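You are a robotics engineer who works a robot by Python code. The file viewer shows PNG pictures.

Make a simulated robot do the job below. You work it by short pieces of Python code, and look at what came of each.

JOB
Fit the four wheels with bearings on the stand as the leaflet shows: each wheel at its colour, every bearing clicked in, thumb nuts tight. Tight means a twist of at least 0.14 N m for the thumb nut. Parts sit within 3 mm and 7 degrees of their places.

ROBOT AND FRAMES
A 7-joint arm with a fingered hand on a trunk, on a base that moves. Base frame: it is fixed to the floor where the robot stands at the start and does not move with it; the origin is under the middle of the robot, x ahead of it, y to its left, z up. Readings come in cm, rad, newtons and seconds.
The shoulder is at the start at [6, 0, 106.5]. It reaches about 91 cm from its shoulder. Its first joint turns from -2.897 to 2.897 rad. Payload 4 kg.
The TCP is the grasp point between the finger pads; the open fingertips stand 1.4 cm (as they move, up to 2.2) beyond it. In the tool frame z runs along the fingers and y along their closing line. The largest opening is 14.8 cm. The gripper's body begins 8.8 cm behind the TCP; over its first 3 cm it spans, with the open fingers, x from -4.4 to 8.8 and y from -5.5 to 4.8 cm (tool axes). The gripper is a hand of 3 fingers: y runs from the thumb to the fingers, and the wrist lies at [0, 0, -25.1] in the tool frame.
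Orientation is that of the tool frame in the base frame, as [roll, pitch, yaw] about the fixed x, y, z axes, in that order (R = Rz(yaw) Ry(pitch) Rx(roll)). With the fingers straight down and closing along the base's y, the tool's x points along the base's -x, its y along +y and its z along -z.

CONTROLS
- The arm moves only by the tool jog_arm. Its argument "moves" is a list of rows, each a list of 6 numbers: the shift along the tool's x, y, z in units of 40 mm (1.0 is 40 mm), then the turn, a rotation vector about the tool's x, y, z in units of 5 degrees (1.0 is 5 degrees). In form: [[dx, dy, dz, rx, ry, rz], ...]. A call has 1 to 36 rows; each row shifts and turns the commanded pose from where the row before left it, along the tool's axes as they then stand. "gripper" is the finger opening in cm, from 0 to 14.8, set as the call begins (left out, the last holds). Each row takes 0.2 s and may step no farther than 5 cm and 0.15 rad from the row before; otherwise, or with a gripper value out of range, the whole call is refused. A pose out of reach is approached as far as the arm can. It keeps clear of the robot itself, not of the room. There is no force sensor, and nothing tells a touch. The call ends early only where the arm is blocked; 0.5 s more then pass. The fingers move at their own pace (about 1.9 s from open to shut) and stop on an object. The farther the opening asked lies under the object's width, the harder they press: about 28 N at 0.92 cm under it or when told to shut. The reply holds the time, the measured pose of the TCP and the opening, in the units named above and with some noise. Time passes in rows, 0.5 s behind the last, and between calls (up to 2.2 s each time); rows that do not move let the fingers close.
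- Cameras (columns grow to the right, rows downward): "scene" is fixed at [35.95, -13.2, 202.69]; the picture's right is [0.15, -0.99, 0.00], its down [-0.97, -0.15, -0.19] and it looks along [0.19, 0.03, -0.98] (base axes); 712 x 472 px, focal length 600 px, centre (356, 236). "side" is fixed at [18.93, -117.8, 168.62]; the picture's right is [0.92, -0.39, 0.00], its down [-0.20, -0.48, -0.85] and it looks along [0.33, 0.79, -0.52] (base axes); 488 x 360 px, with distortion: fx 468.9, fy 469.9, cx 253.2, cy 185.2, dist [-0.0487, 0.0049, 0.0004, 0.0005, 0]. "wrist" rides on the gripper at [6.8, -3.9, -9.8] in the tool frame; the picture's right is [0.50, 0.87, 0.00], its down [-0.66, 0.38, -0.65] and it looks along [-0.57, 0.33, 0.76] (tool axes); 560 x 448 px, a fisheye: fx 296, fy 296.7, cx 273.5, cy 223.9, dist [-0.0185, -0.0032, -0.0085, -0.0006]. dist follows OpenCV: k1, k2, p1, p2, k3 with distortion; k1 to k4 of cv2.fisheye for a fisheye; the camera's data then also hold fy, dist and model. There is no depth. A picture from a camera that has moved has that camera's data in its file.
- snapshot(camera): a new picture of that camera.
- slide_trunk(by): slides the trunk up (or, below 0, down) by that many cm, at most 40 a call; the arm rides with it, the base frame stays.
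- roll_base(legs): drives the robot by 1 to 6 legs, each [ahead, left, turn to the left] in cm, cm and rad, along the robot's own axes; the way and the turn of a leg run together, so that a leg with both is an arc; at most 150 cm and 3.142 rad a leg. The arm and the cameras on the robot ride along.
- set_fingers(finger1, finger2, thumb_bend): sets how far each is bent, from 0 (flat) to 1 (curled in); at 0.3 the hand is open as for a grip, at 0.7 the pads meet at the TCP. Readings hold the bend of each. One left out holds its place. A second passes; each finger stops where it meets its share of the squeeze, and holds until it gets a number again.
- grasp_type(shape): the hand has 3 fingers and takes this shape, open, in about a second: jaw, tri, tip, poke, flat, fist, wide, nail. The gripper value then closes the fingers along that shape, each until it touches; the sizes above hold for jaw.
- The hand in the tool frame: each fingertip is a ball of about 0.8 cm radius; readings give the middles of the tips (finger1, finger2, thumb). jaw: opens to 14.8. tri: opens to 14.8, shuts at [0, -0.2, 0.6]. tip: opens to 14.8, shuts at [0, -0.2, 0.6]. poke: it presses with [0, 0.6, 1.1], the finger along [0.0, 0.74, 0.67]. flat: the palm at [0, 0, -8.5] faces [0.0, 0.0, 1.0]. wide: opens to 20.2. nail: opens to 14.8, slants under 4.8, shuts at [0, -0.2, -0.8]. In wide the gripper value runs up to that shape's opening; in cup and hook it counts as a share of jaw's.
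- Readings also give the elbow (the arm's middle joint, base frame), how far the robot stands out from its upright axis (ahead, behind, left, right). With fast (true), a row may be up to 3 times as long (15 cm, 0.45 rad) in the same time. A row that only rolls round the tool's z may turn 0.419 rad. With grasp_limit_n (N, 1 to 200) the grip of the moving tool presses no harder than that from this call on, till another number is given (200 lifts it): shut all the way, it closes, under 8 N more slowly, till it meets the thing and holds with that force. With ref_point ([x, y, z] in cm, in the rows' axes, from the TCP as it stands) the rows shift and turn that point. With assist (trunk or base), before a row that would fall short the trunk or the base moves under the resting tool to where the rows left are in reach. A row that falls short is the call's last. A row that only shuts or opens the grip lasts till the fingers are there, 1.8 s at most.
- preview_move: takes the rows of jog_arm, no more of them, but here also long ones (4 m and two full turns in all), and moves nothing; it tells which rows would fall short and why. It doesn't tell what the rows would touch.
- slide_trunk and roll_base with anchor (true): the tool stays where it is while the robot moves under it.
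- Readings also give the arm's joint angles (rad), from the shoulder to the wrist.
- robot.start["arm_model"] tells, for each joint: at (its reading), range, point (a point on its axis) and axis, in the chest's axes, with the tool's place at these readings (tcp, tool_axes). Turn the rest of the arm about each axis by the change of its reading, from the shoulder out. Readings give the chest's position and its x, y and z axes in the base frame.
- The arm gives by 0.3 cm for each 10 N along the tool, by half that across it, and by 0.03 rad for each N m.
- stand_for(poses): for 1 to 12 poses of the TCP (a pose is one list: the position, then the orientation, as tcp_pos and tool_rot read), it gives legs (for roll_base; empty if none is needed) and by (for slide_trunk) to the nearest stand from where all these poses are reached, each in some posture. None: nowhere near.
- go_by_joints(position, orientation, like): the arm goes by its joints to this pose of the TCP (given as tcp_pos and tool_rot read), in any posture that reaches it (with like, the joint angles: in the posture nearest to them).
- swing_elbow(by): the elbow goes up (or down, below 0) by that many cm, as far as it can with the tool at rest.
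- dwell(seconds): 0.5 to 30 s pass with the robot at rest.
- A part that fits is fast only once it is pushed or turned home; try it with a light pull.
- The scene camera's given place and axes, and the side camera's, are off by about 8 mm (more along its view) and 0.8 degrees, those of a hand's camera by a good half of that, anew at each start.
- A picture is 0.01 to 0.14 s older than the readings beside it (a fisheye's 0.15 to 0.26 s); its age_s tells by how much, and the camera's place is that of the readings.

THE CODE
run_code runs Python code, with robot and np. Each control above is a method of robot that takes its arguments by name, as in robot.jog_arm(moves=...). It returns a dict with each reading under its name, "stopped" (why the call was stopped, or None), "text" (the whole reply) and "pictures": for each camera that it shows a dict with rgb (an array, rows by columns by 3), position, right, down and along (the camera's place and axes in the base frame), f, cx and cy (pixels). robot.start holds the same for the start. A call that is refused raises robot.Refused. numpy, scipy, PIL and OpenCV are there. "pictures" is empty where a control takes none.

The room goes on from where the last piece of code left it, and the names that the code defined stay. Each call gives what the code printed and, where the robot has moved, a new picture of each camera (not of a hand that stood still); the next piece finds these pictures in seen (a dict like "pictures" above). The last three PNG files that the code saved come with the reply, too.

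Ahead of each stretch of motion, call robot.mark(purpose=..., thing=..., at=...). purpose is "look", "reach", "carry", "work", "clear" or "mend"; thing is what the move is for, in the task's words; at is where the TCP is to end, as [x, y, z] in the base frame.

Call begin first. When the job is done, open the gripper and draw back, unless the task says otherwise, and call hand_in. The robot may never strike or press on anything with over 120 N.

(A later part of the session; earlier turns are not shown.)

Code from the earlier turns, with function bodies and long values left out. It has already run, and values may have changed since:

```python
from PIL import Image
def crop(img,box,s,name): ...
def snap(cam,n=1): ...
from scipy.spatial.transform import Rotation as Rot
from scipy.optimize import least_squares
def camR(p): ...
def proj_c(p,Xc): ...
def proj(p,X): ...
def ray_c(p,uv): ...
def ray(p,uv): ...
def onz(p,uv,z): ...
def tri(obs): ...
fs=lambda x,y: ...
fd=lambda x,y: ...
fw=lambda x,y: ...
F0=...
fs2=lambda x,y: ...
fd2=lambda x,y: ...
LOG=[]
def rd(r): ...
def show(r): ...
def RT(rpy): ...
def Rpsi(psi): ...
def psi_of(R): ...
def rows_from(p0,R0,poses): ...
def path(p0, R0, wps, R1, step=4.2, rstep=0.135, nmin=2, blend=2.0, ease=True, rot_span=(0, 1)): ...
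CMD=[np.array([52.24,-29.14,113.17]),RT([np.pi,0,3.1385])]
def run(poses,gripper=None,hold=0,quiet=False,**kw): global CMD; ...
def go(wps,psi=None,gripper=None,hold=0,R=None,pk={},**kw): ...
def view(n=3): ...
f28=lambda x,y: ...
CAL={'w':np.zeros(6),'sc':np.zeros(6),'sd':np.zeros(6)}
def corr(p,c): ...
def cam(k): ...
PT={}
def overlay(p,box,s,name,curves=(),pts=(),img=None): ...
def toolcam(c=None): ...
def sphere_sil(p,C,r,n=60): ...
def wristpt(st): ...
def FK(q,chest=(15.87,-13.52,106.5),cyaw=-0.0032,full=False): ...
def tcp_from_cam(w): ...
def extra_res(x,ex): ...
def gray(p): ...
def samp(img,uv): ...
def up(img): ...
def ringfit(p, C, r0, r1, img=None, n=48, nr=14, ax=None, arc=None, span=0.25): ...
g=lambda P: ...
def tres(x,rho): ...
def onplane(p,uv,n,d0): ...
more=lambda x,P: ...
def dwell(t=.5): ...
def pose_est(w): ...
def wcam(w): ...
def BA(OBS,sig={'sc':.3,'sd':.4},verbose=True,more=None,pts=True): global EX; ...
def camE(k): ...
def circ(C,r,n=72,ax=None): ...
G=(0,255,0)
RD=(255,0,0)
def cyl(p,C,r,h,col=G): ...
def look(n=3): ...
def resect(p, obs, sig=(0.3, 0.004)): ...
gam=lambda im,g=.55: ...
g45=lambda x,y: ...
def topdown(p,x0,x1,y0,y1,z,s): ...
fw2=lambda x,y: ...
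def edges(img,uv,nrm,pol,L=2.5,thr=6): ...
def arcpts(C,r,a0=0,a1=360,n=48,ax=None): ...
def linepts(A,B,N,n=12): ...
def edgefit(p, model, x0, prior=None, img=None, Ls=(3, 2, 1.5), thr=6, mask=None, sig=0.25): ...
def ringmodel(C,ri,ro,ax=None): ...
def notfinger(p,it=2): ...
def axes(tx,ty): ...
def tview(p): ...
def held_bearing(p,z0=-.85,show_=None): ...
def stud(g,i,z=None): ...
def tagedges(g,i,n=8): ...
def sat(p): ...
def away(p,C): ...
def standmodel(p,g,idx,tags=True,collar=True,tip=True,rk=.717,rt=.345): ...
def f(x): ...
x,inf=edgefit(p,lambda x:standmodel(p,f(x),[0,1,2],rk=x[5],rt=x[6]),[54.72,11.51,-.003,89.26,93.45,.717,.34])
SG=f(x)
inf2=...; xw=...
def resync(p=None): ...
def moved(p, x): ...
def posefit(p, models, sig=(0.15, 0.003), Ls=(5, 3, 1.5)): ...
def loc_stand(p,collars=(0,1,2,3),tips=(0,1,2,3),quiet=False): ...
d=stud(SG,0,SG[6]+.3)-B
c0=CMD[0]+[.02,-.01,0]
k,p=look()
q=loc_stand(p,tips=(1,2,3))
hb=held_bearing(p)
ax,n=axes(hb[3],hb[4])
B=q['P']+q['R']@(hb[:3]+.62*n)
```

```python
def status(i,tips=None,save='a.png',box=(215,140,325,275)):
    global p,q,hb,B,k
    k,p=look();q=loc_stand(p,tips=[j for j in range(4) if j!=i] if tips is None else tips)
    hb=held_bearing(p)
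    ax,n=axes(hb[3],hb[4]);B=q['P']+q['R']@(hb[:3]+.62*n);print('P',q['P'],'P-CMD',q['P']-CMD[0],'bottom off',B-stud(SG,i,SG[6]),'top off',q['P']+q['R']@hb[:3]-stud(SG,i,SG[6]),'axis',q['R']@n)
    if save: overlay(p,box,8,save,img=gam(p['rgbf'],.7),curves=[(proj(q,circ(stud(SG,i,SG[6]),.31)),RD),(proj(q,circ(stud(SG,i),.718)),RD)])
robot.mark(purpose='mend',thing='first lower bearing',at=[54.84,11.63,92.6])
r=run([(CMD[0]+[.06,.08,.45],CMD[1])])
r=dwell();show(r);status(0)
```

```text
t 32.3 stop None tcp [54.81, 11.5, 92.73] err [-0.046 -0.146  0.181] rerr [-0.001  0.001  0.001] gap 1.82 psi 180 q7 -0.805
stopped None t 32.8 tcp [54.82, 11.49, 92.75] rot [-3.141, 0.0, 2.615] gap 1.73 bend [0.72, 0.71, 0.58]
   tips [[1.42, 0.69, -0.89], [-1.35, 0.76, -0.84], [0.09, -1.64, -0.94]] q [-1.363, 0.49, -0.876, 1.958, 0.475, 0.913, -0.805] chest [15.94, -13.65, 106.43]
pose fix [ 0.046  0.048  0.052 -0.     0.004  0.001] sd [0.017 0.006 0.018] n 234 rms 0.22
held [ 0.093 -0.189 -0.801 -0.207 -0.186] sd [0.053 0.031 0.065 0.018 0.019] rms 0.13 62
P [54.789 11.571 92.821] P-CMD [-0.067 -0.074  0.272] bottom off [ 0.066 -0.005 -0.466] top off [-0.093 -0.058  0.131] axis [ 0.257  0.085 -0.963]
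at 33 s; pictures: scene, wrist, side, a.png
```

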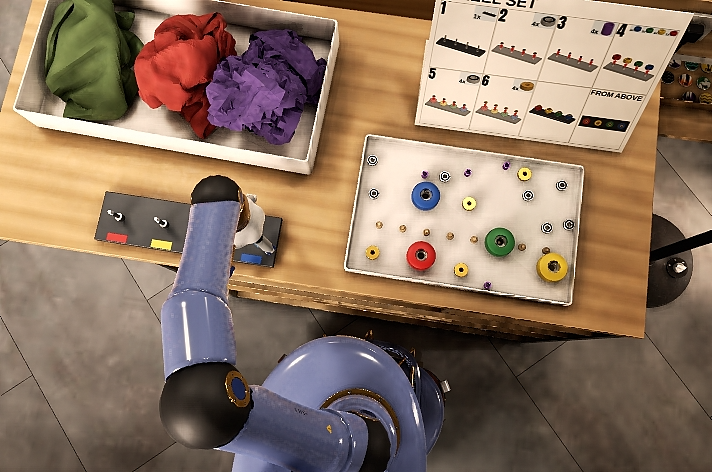

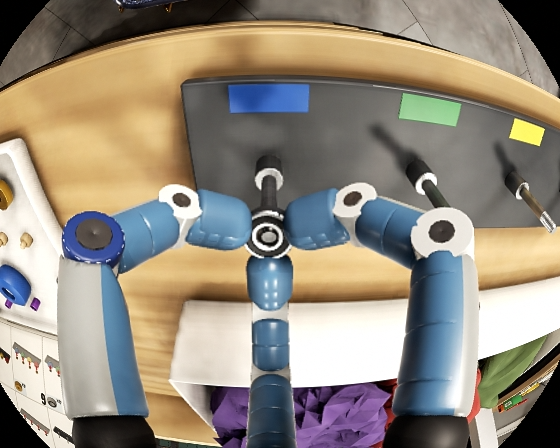

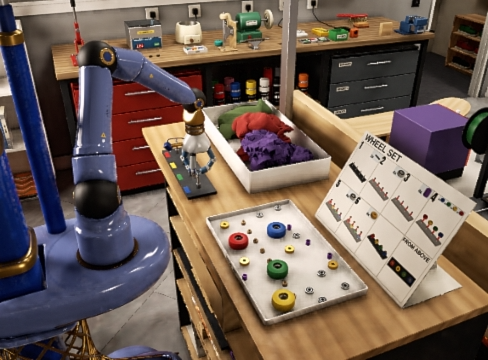

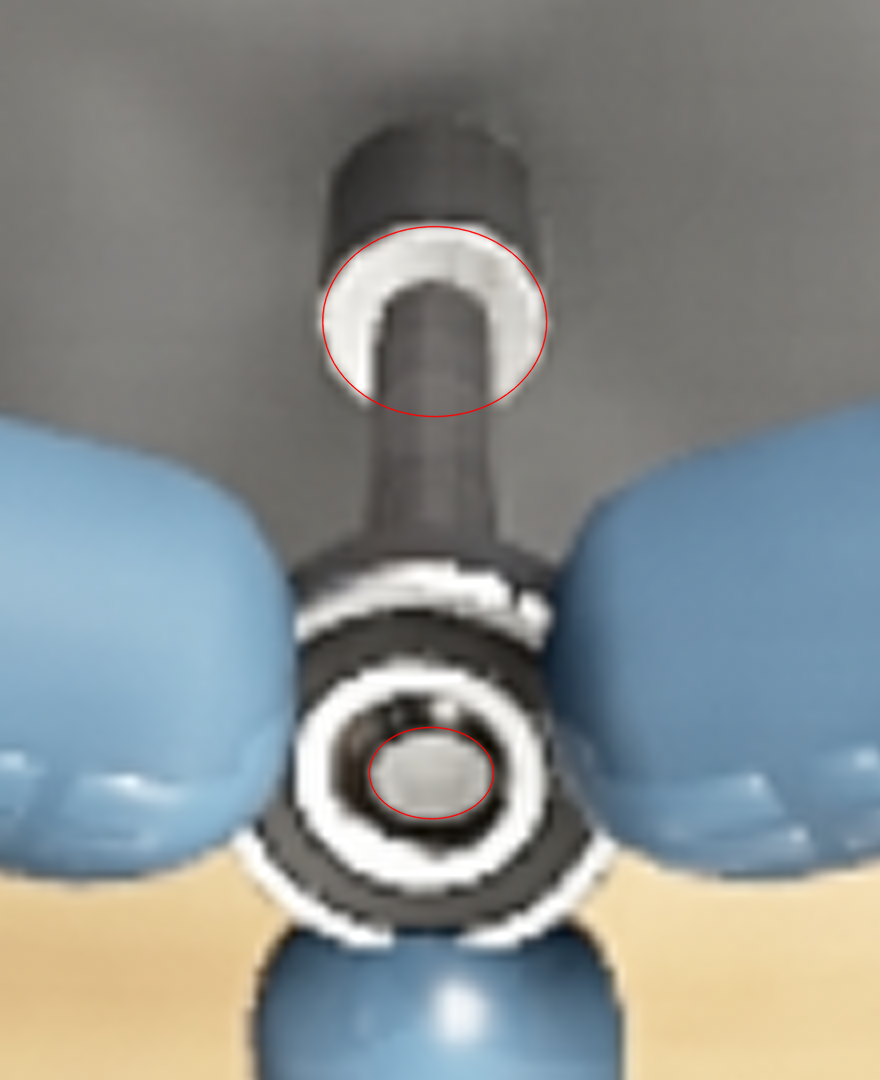

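```python
r=run([(CMD[0]+[0,0,.15],CMD[1])],gripper=2.9)
r=dwell();show(r)
k,p=look();q=loc_stand(p,collars=(1,2,3),tips=(1,2,3));print(q['P']-CMD[0])
overlay(p,(215,140,325,275),8,'a.png',img=gam(p['rgbf'],.7),curves=[(proj(q,circ(stud(SG,0,SG[6]),.31)),RD),(proj(q,circ(stud(SG,0,SG[5]+.66),.918)),RD)])
```

```text
t 33.4 stop None tcp [54.73, 11.5, 92.89] err [-0.126 -0.146  0.191] rerr [-0.002  0.001 -0.001] gap 1.95 psi 180 q7 -0.803
stopped None t 33.9 tcp [54.72, 11.49, 92.89] rot [-3.141, 0.001, 2.617] gap 2.73 bend [0.68, 0.68, 0.55]
   tips [[1.89, 1.11, -0.8], [-1.84, 1.1, -0.79], [0.04, -2.13, -0.94]] q [-1.367, 0.487, -0.878, 1.958, 0.471, 0.916, -0.801] chest [15.93, -13.65, 106.43]
pose fix [0.005 0.032 0.09  0.001 0.002 0.001] sd [0.016 0.007 0.02 ] n 204 rms 0.18
[-0.134 -0.064  0.276]
at 34 s; pictures: scene, wrist, side, a.png
```

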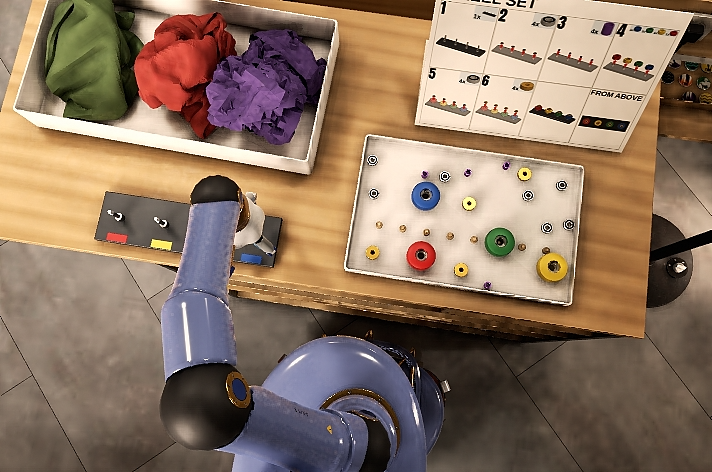

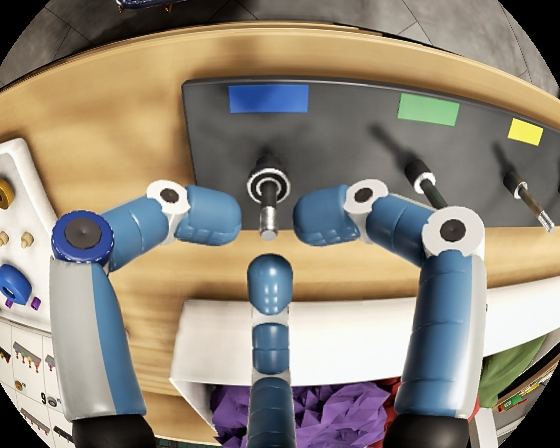

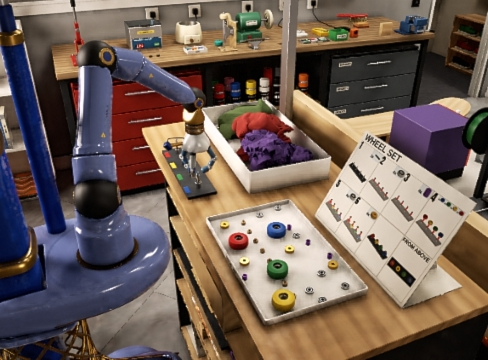

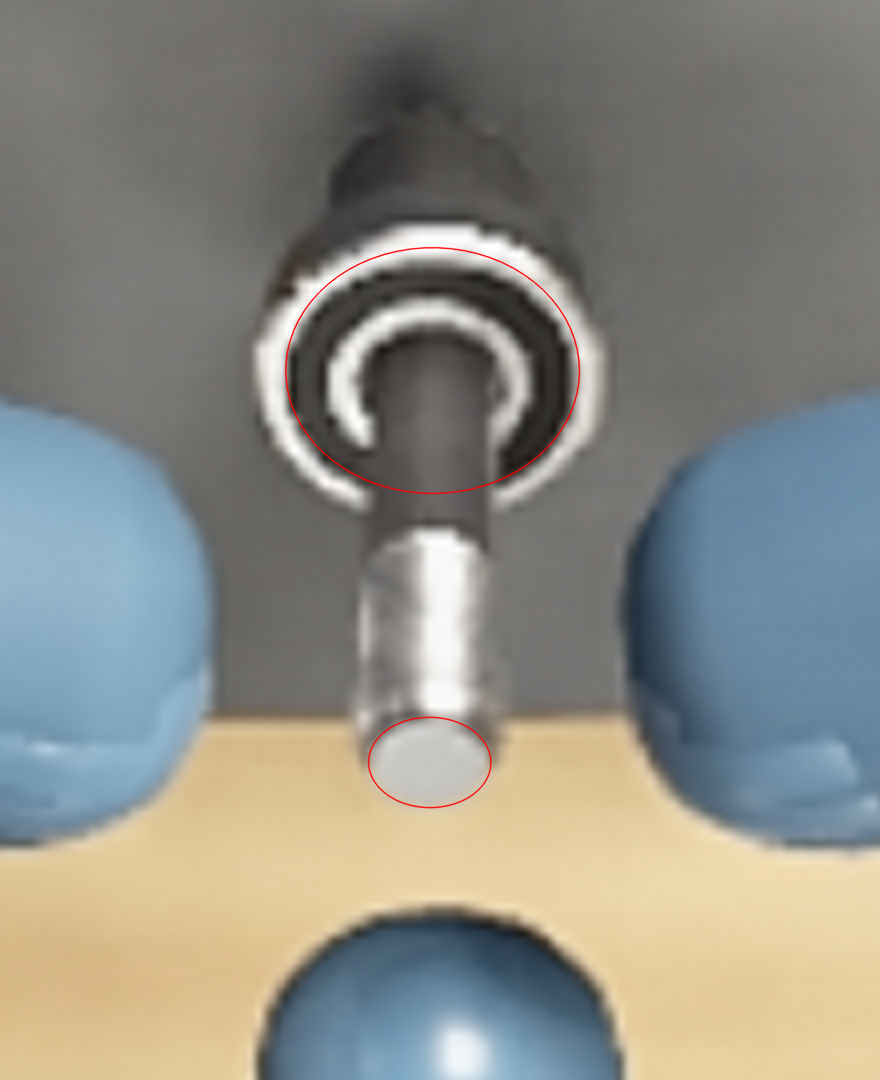

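```python
def ring_on_stud(q,i,z0,quiet=False):
    C=stud(SG,i,z0);a=away(q,C)
    def model(x):
        ax,n=axes(x[3],x[4]);return [(arcpts(x[:3],.617,a+55,a+305,30,ax),-1),(arcpts(x[:3],.918,a+40,a+320,44,ax),1)]
    x,inf=edgefit(q,model,[*C,0,0],prior=lambda x:np.r_[(x[:2]-C[:2])/.04,x[3:]/.05],mask=notfinger(q),Ls=(2.5,2,1.5))
    if not quiet: print('ring on stud',i,'off',x[:2]-C[:2],'above collar %.3f'%(x[2]-SG[5]),'tilt',x[3:],'rms %.2f'%inf['rms'],inf['n'])
    return x
ring_on_stud(q,0,SG[5]+.7)
CMD[0]=q['P'].copy()
scn=snap('scene',5);qs=corr(scn,CAL['sc'])
for n in('c1','c2','c3','c4'):
    o=[(c,np.array(u)) for c,u in zip((cam('sc'),cam('sd'),camE('w0')),F0[n])];print(n,*tri(o))
p9=camE('w4')
Image.fromarray(topdown(qs,48,82,-54,-4,88.1,30)).save('a.png')
a=topdown(p9,62,82,-54,-42,88.1,45);b=topdown(p9,62,82,-54,-42,86.73,45)
Image.fromarray(np.hstack([a,b])).save('b.png')
Image.fromarray(np.hstack([topdown(camE('w3'),60,82,-16,-4,88.1,45),topdown(camE('w2'),60,82,-16,-4,88.1,45)])).save('c.png')
```

```text
ring on stud 0 off [ 0.092 -0.017] above collar 0.650 tilt [-0.007 -0.   ] rms 0.11 74
c1 [78.875 -7.279 87.901] [array([-0.3, -0.2]), array([-0.2,  0.3]), array([-0.4,  0.3])]
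c2 [ 78.665 -50.468  88.2  ] [array([-0.5,  0.2]), array([ 0.2, -0. ]), array([-0.2, -0. ])]
c3 [ 51.269 -50.466  88.055] [array([-0.8, -0.5]), array([ 0.4, -0.1]), array([-0.4, -1.1])]
c4 [51.463 -7.121 88.094] [array([ 0.3, -0.7]), array([-0.1, -0.3]), array([ 0.3, -1.1])]
at 34 s; pictures: a.png, b.png, c.png
```

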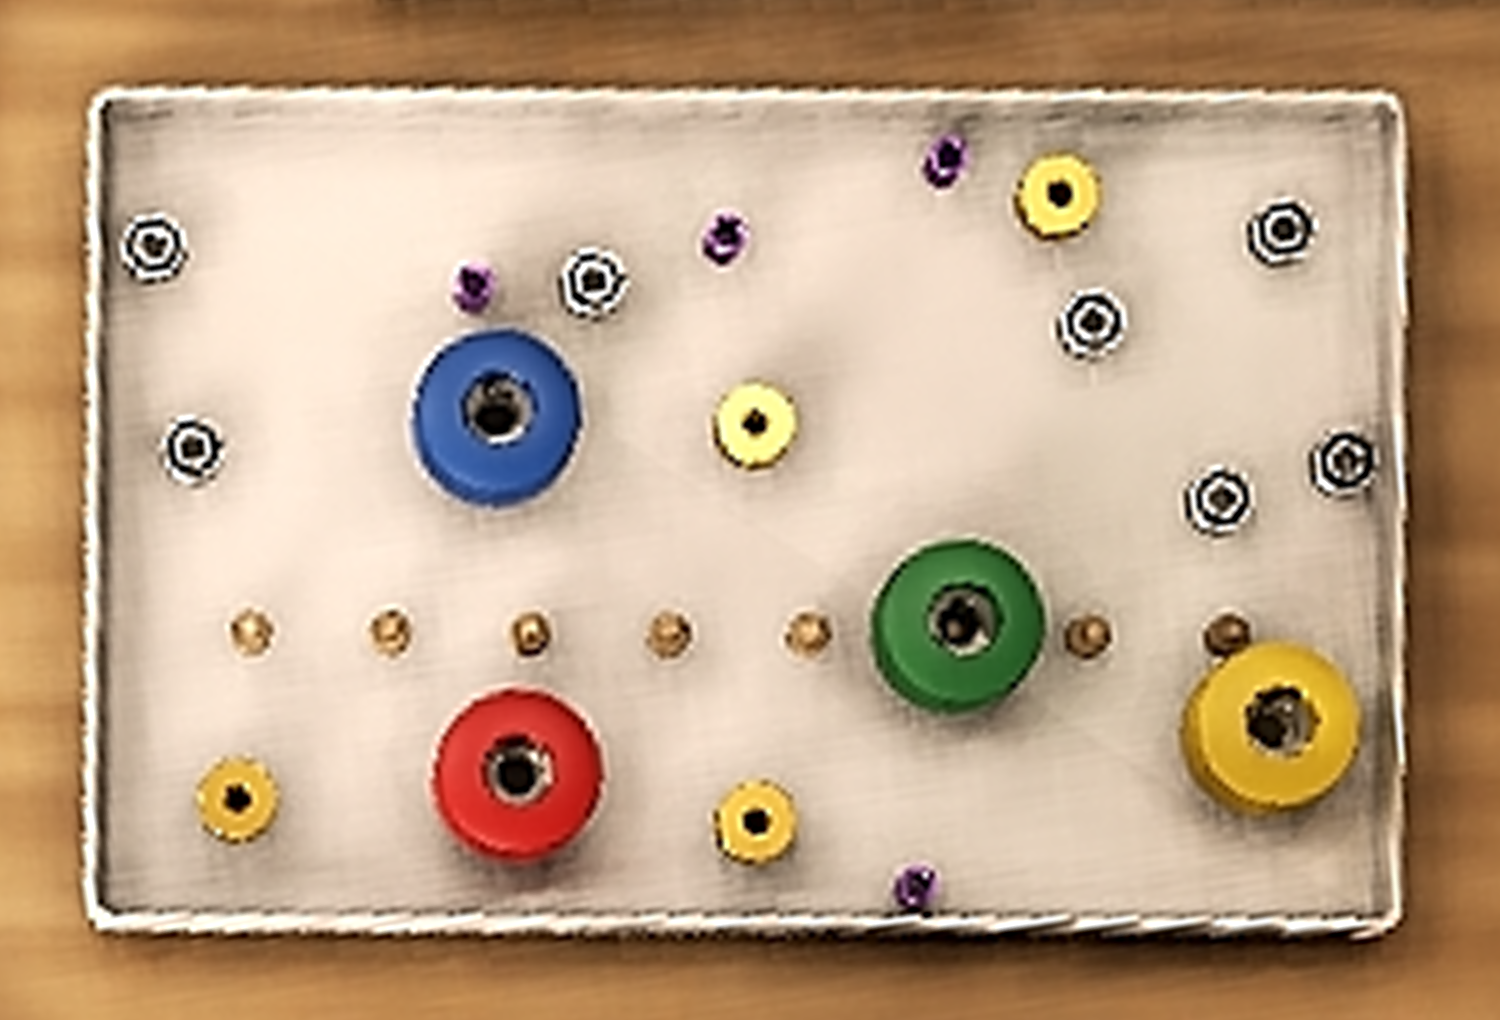

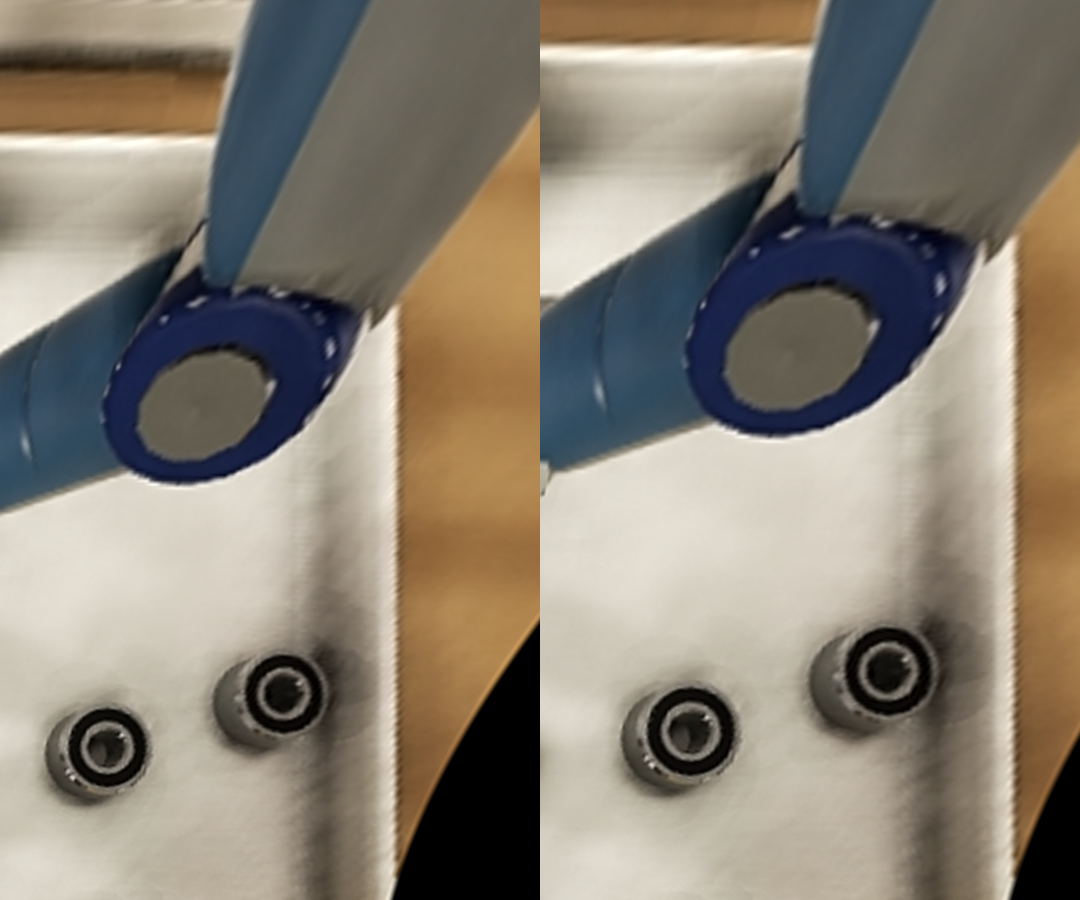

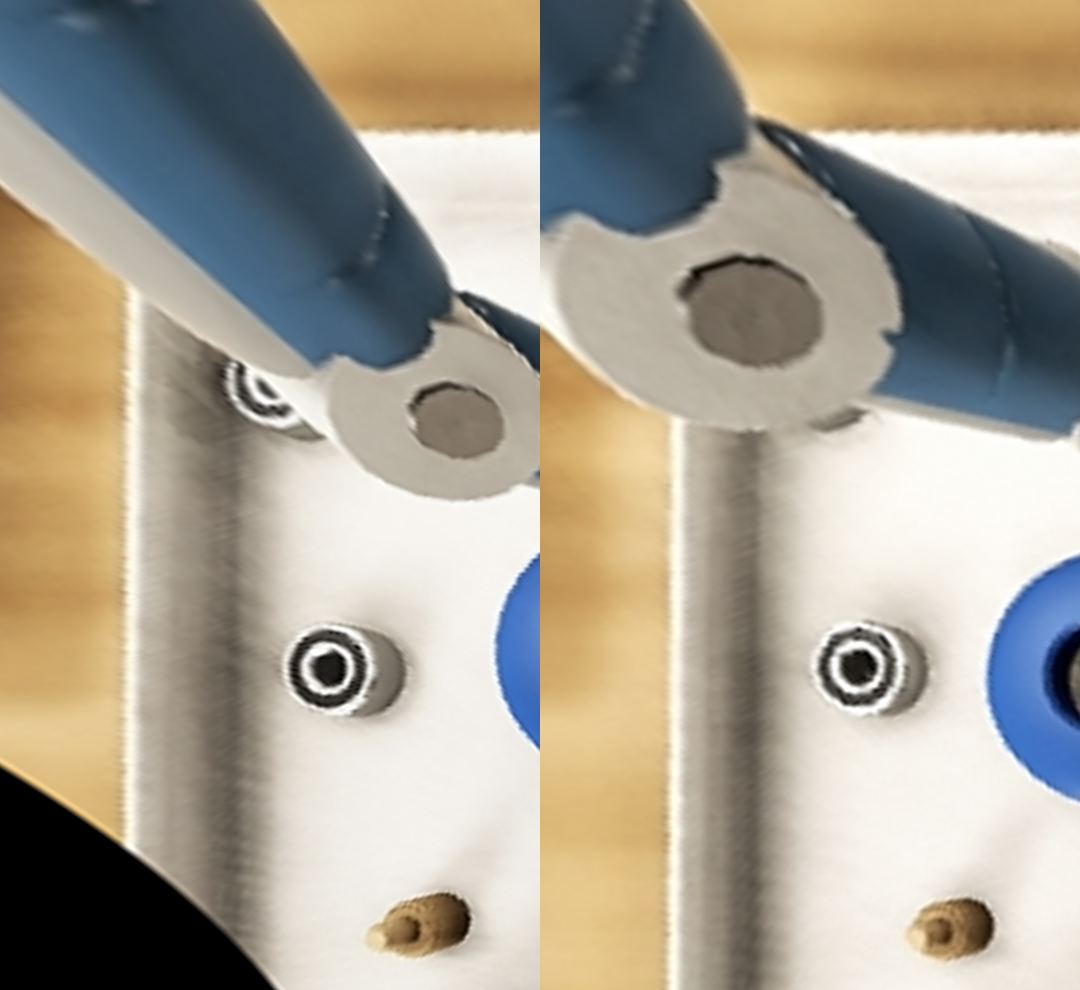

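```python
ZF=86.73
PT['wb']=np.array([68.15,-20.5,89.35])
INTRAY={n for n in PT if n[0] in 'bnsw'}-{'b4'}
SIZE={'b':(1.1,.7),'n':(1.32,1.3),'s':(.6,1.42),'w':(2.85,2.7)}
PEGS=[(60.9,-12.4-4.64*i) for i in range(8)]
def finger_pts(shape,gap):
    rt=gap/2+.8
    if shape=='nail': J=[(rt+.15,-.9),(rt+2.2,-1.65),(rt+3.7-.3*max(gap-2,0)*.5,-4.75),(3.8,-9)]
    else: J=[(rt+.22,.42),(rt+1.45-.2*max(gap-3.3,0),-1.35),(min(rt+2.9,5.3+.14*gap),-4.45),(3.8,-9)]
    J=np.array(J);return np.vstack([np.linspace(J[i],J[i+1],8) for i in range(3)])
def clearance(P,psi,shape,gap,skip=(),rad=1.0,detail=False,R=None):
    fp=finger_pts(shape,gap);R=Rpsi(psi) if R is None else R
    pts=np.vstack([np.c_[np.outer(fp[:,0],e),fp[:,1]] for e in([.866,.5],[-.866,.5],[0,-1])])@R.T+np.array(P)
    out={}
    def cyl_(c,r,top):
        dr=np.hypot(pts[:,0]-c[0],pts[:,1]-c[1])-r;dz=pts[:,2]-top
        return (np.where((dr<0)&(dz<0),np.maximum(dr,dz),np.hypot(np.maximum(dr,0),np.maximum(dz,0)))).min()-rad
    for n in INTRAY-set(skip): out[n]=cyl_(PT[n],SIZE[n[0]][0],ZF+SIZE[n[0]][1])
    for i,c in enumerate(PEGS): out['peg%d'%i]=min(cyl_(c,.72,ZF+1.2),cyl_(c,.35,ZF+2.1))
    for n,ax,c in(('wallL',1,-7.1),('wallR',1,-50.6),('wallF',0,51.35),('wallB',0,78.8)):
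        out[n]=np.hypot(np.maximum(np.abs(pts[:,ax]-c)-.2,0),np.maximum(pts[:,2]-88.12,0)).min()-rad
    k=min(out,key=out.get)
    return (out[k],k) if not detail else sorted((round(v,2),k) for k,v in out.items())[:4]
def bestpsi(n,shape,gap,z,off=(0,0),lo=120,hi=240):
    P=[PT[n][0]+off[0],PT[n][1]+off[1],z]
    c=[(clearance(P,s,shape,gap,(n,)),s) for s in range(lo,hi,5)]
    b=max(c);return b[1],round(b[0][0],2),b[0][1],[s for v,s in c if v[0]>min(.25,b[0][0]-.05)]
for n in sorted(INTRAY):
    if n[0]=='b': print(n,bestpsi(n,'nail',2.9,86.6))
for n in sorted(INTRAY):
    if n[0]=='s': print(n,'jaw',bestpsi(n,'jaw',1.7,88.2),'nail',bestpsi(n,'nail',1.8,86.9))
```

```text
b1 (150, np.float64(-0.82), 'wallL', [140, 145, 150, 155, 160])
b2 (210, np.float64(-0.08), 'wallL', [210])
b3 (130, np.float64(0.12), 's1', [130])
b5 (135, np.float64(1.27), 'b6', [120, 125, 130, 135, 140, 145, 150, 155, 235])
b6 (140, np.float64(-0.38), 'wallR', [140])
b7 (170, np.float64(1.07), 'wallR', [160, 165, 170, 175, 180, 185, 190])
b8 (210, np.float64(-0.4), 'wallR', [200, 205, 210, 215, 220])
s1 jaw (190, np.float64(-0.15), 'wb', [185, 190]) nail (190, np.float64(-0.15), 'wb', [185, 190])
s2 jaw (230, np.float64(1.68), 'n3', [120, 125, 130, 135, 140, 145, 150, 155, 160, 165, 170, 175, 180, 185, 190, 195, 200, 205, 210, 215, 220, 225, 230, 235]) nail (225, np.float64(0.7), 'wallB', [120, 125, 135, 140, 215, 220, 225, 230, 235])
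s3 jaw (120, np.float64(-0.24), 'wallB', [120]) nail (120, np.float64(-0.71), 'wallB', [120])
s4 jaw (120, np.float64(-0.5), 'wallF', [120, 125, 130, 230, 235]) nail (120, np.float64(-0.52), 'wallF', [120, 125, 130, 230, 235])
at 34 s; pictures: none, as the robot has not moved
```

```python
def settle_look():
    global k,p
    dwell();k,p=look();return p
def find_bearing(p,n,z=87.433):
    X=ringfit(p,np.r_[PT[n][:2],z],.45,1.0,span=.45)[0]
    x,inf=edgefit(p,lambda x:ringmodel(x,.617,.918),X,prior=lambda x:[(x[2]-z)/.08],mask=notfinger(p))
    print('bearing',n,x,'vs map',x-PT[n],'rms %.2f'%inf['rms'],inf['n'],'rel',x-p['P']);return x,inf
robot.mark(purpose='clear',thing='first lower bearing',at=[54.7,11.5,95])
up_=CMD[0]+[0,0,3.2]
robot.mark(purpose='reach',thing='second lower bearing',at=[71.47,-40.57,86.6])
b=PT['b5']
r=go([up_,[b[0]-1,b[1]+3,95],[b[0],b[1],89.6]],150,gripper=3.3,pk=dict(blend=3.5))
settle_look();X,inf=find_bearing(p,'b5')
overlay(p,(100,90,440,340),4.5,'a.png',pts=[(proj(p,PT[n])[0],G) for n in INTRAY])
```

```text
t 37.6 stop None tcp [71.17, -40.8, 89.48] err [-0.301 -0.229 -0.12 ] rerr [ 0.007 -0.001  0.003] gap 3.21 psi 150 q7 -1.461
bearing b5 [ 71.478 -40.534  87.454] vs map [0.007 0.037 0.023] rms 0.14 93 rel [ 0.322  0.24  -2.082]
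at 38 s; pictures: scene, wrist, side, a.png
```

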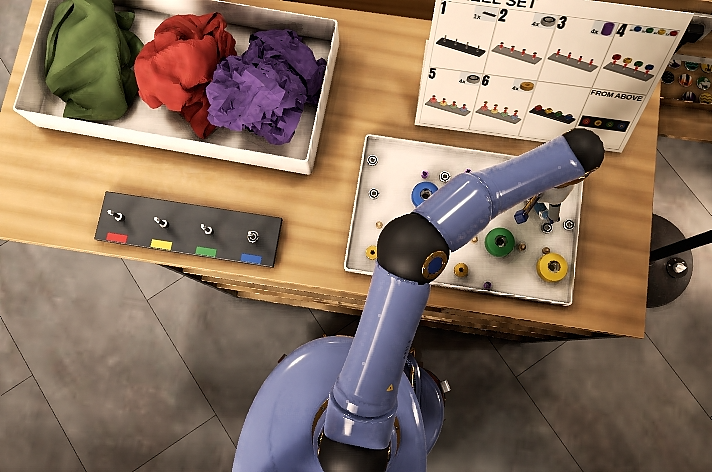

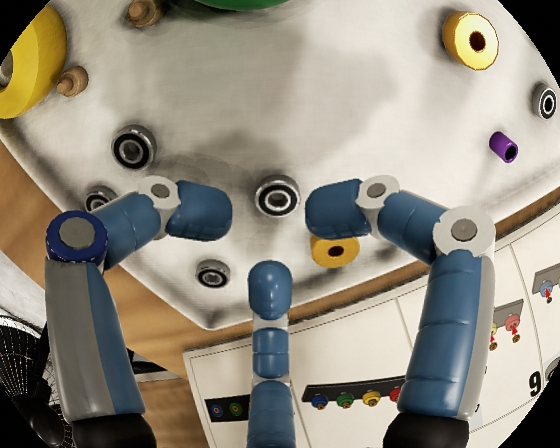

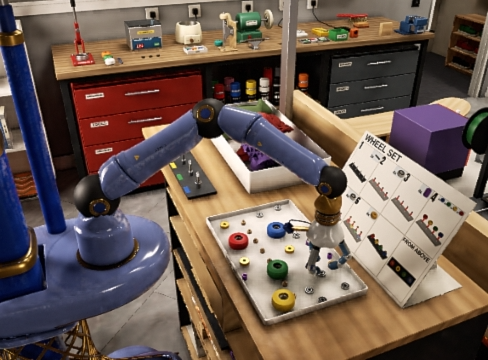

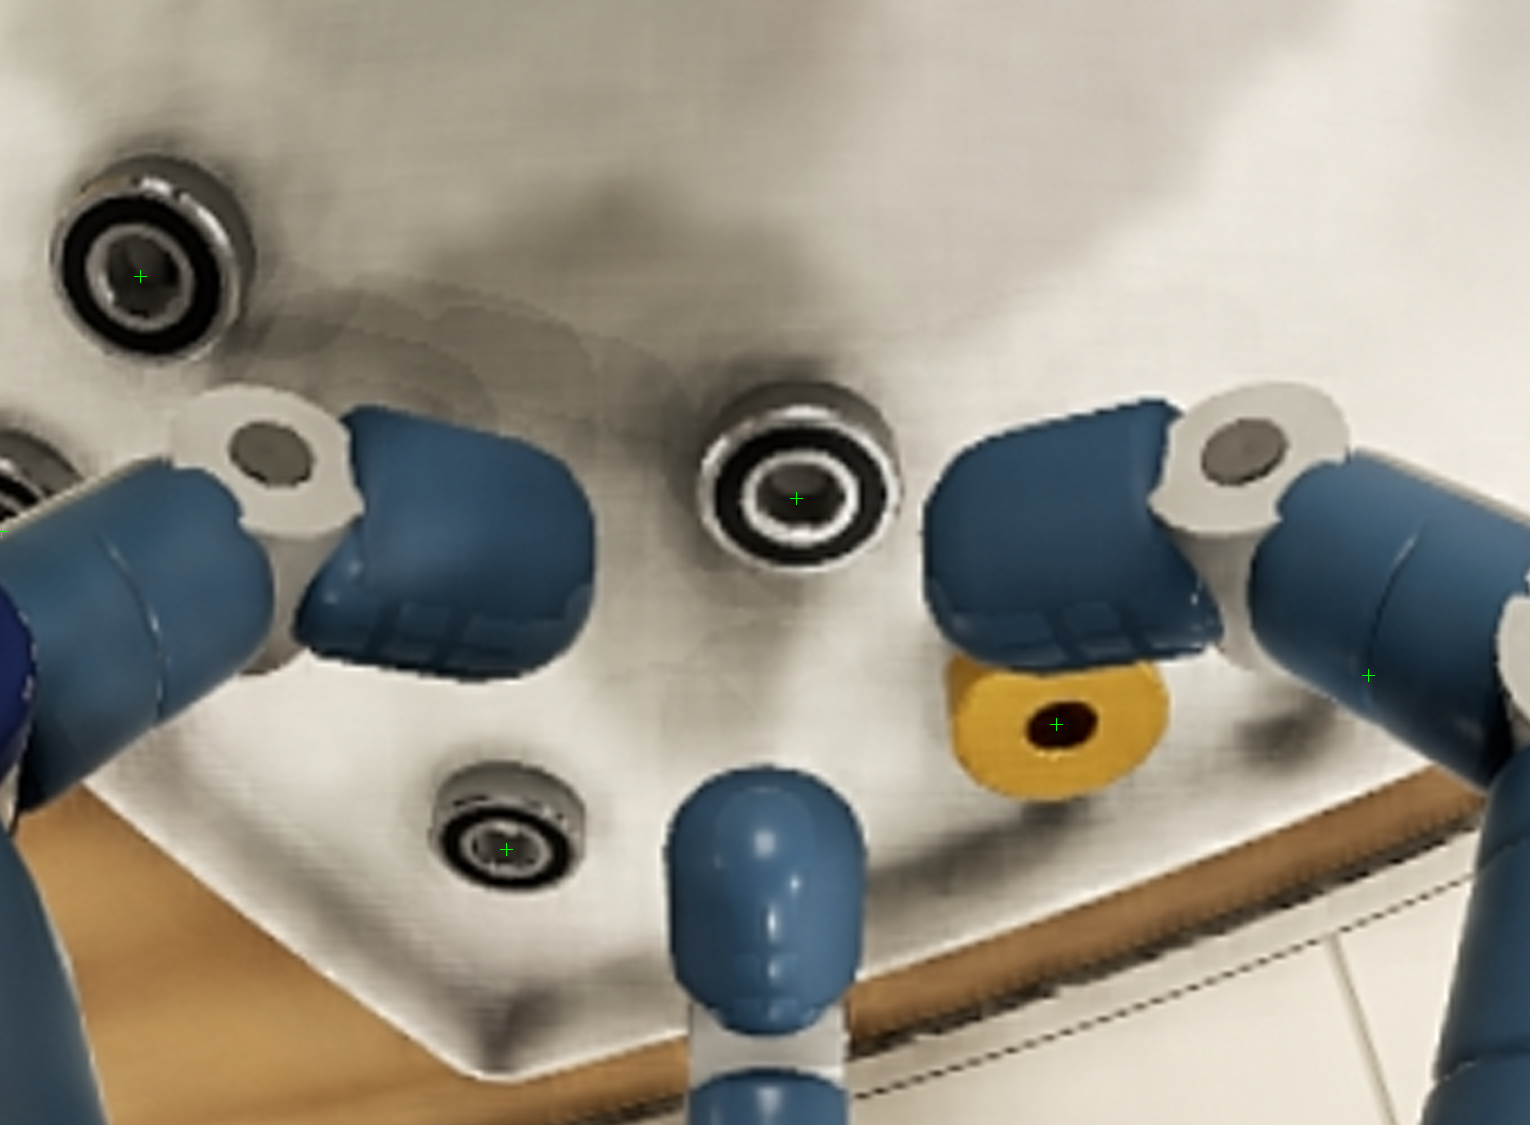

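```python
def sync(q):
    CMD[0]=q['P'].copy();CMD[1]=q['R'].copy()
def nail_pick(X,psi,lift=3.0,press=1.1):
    # X: middle of the bearing's top face
    c0=CMD[0].copy();t=np.r_[X[:2],X[2]-press];R=Rpsi(psi);dz=t[2]-c0[2]
    run([(np.r_[t[:2],c0[2]+dz*u],R) for u in(.4,.75,.93,1)])
    r=run([],gripper=0,hold=1,grasp_limit_n=5)
    return r
sync(p)
r=nail_pick(X,150)
if 1.8<r['finger_gap']<2.4:
    robot.mark(purpose='carry',thing='second lower bearing',at=list(stud(SG,1,93.8)))
    c0=CMD[0].copy();S1=stud(SG,1)
    ps=[(c0+[0,0,z],CMD[1]) for z in(.6,1.4)]
    ps+=path(c0+[0,0,1.4],CMD[1],[c0+[0,0,9],[S1[0]+2,S1[1]-8,97],[S1[0],S1[1],96.5],[S1[0],S1[1],94.4]],Rpsi(180),blend=4)
    r=run(ps)
    dwell();status(1,tips=(0,2,3))
```

```text
t 39.1 stop None tcp [71.56, -40.42, 86.46] err [0.082 0.114 0.106] rerr [-0.004  0.002 -0.005] gap 3.27 psi 150 q7 -1.447
t 39.8 stop None tcp [71.54, -40.44, 86.44] err [0.062 0.094 0.086] rerr [-0.004  0.002 -0.005] gap 2.34 psi 150 q7 -1.447
t 44.5 stop None tcp [55.21, 20.73, 94.22] err [ 0.47   0.302 -0.18 ] rerr [-0.007  0.007 -0.002] gap 1.7 psi 180 q7 -0.649
pose fix [ 0.023 -0.034  0.103 -0.    -0.002 -0.   ] sd [0.016 0.007 0.011] n 295 rms 0.23
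held [-0.035 -0.112 -0.726  0.024  0.184] sd [0.058 0.032 0.069 0.01  0.012] rms 0.17 59
P [55.24  20.697 94.294] P-CMD [ 0.5    0.27  -0.106] bottom off [0.369 0.2   0.919] top off [0.478 0.16  1.528] axis [-0.175  0.064 -0.982]
at 45 s; pictures: scene, wrist, side, a.png
```

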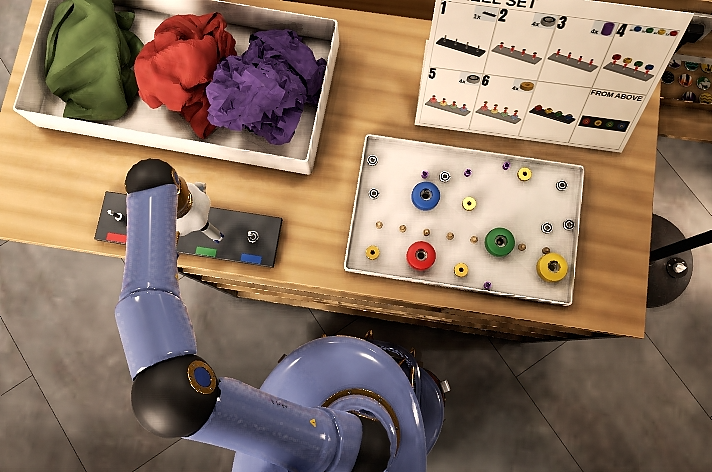

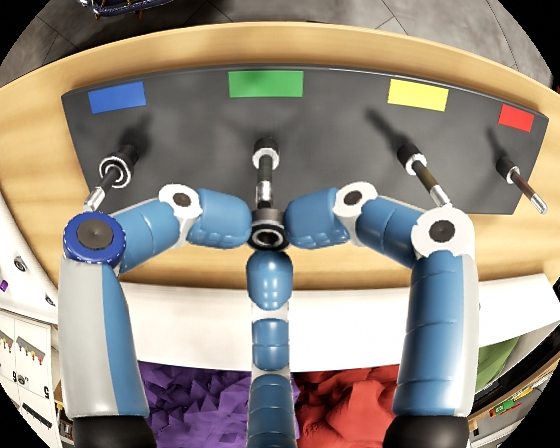

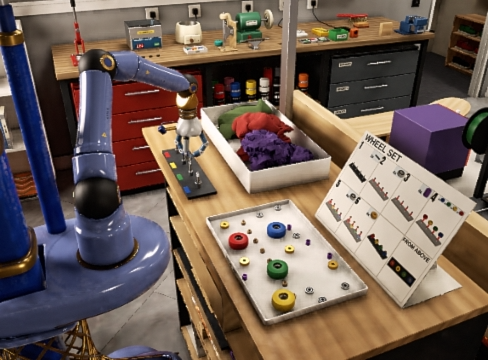

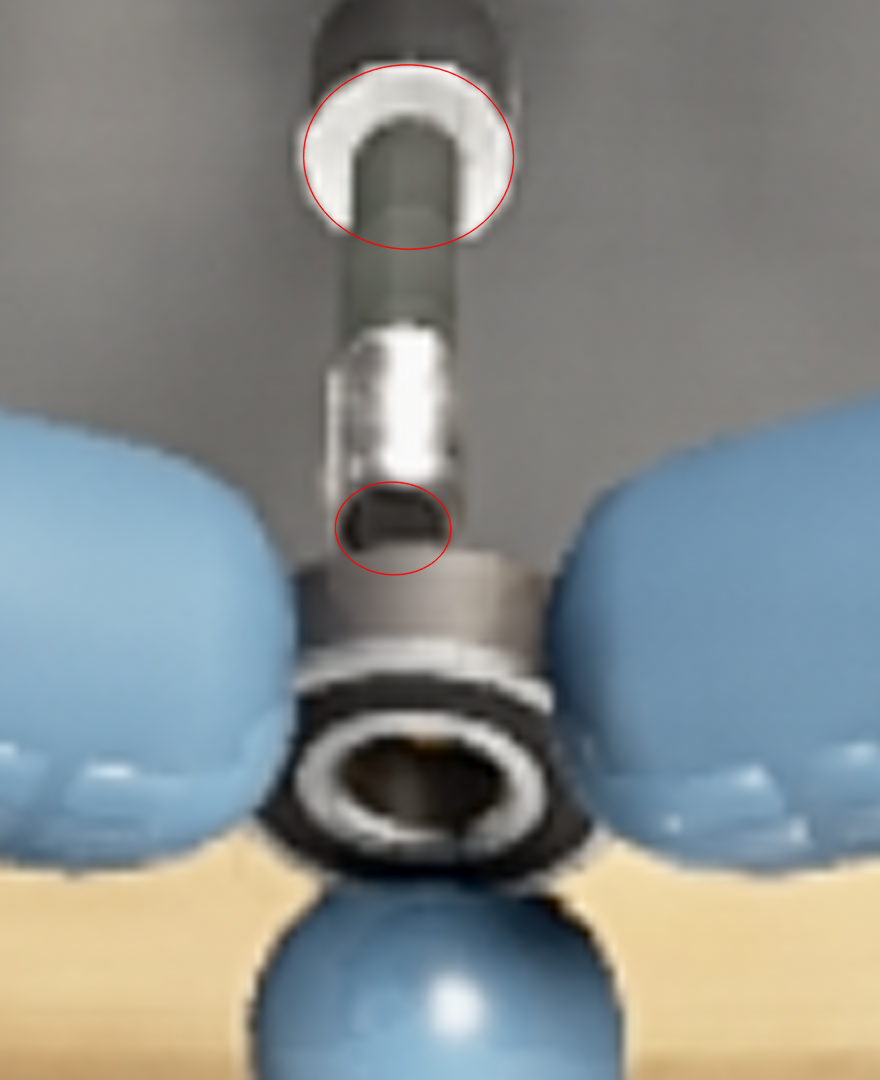

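```python
CMD[1]=Rot.from_rotvec([-.0055,.004,-.003]).as_matrix()@CMD[1]
def align(q,Bw,axw,target,level=True,steps=(.5,1)):
    # move the held part's point Bw to target; turn its axis axw to straight down about that point
    Rd=Rot.from_rotvec(np.cross(axw,[0,0,-1])).as_matrix() if level else np.eye(3)
    Pn=target+Rd@(q['P']-Bw);d=Pn-q['P'];c0=CMD[0].copy();R0=CMD[1].copy();w=Rot.from_matrix(Rd).as_rotvec()
    return run([(c0+d*u,Rot.from_rotvec(w*u).as_matrix()@R0) for u in steps])
CMD[0]=q['P'].copy()
ax,n=axes(hb[3],hb[4])
r=align(q,B,q['R']@n,stud(SG,1,SG[6]+.3))
dwell();status(1,tips=(0,2,3))
```

```text
t 45.8 stop None tcp [54.99, 20.41, 93.75] err [ 0.101 -0.081  0.054] rerr [0.001 0.001 0.001] gap 1.7 psi 180 q7 -0.545
pose fix [ 0.023 -0.044  0.027  0.     0.001  0.001] sd [0.015 0.006 0.011] n 268 rms 0.26
held [-0.003 -0.123 -0.74   0.022  0.192] sd [0.06  0.033 0.071 0.009 0.011] rms 0.15 57
P [54.982 20.452 93.711] P-CMD [ 0.093 -0.039  0.016] bottom off [ 0.054 -0.029  0.323] top off [ 0.058 -0.034  0.943] axis [-0.007  0.01  -1.   ]
at 46 s; pictures: scene, wrist, side, a.png
```

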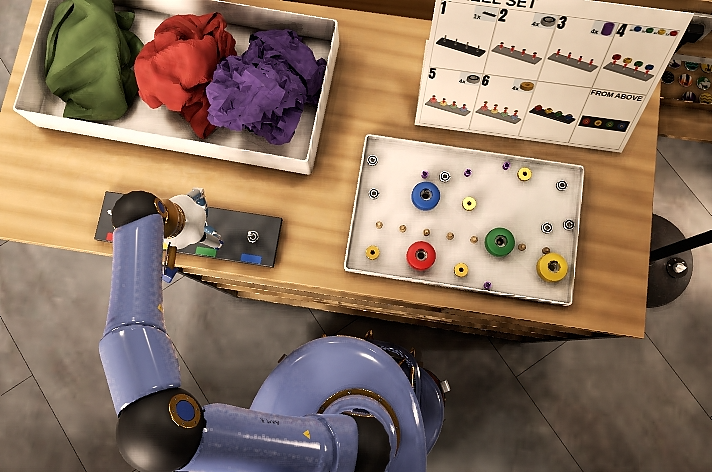

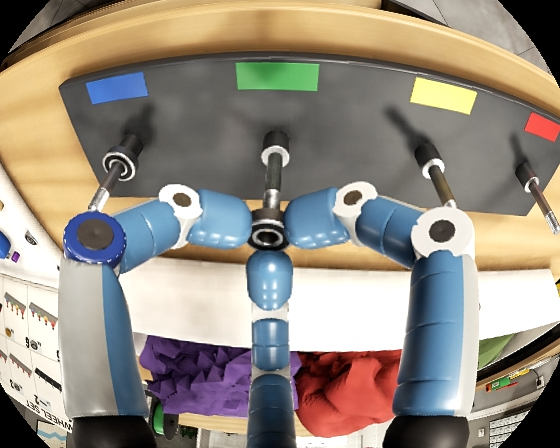

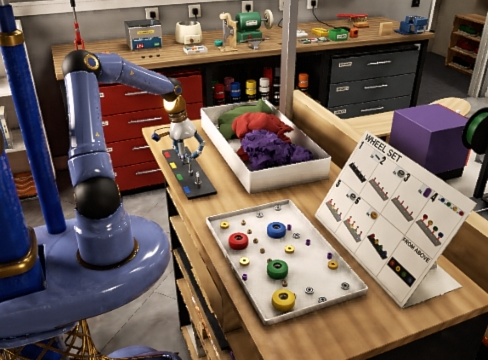

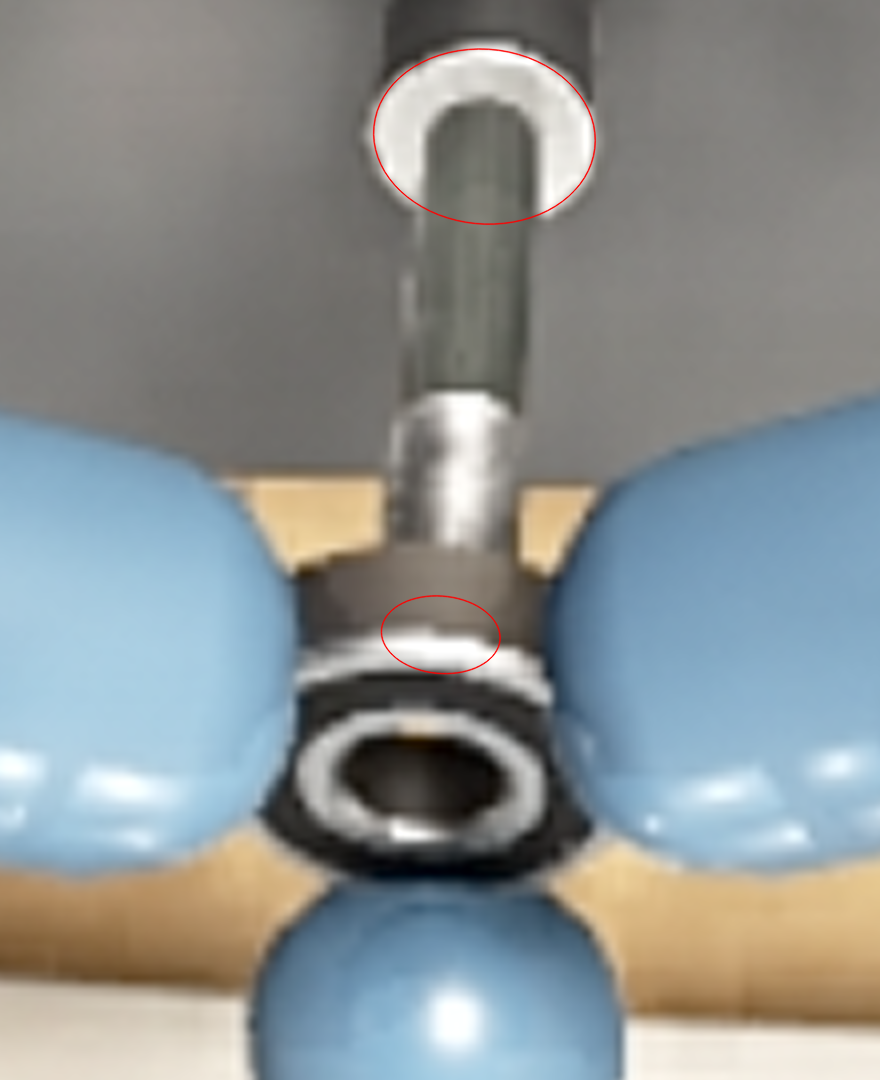

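```python
c0=CMD[0]+[0,.05,0]
r=run([(c0-[0,0,z],CMD[1]) for z in(.25,.5,.8,1.1)])
dwell();status(1,tips=(0,2,3))
```

```text
t 47.5 stop None tcp [54.84, 20.32, 92.49] err [-0.049 -0.221 -0.106] rerr [0.001 0.001 0.001] gap 1.62 psi 180 q7 -0.55
pose fix [0.072 0.007 0.04  0.001 0.001 0.001] sd [0.011 0.005 0.01 ] n 263 rms 0.25
held [-0.114  0.012 -0.516 -0.022  0.094] sd [0.063 0.036 0.075 0.012 0.014] rms 0.24 63
P [54.944 20.383 92.481] P-CMD [ 0.054 -0.158 -0.115] bottom off [ 0.281 -0.057 -1.101] top off [ 0.219 -0.056 -0.484] axis [ 0.1   -0.001 -0.995]
at 48 s; pictures: scene, wrist, side, a.png
```

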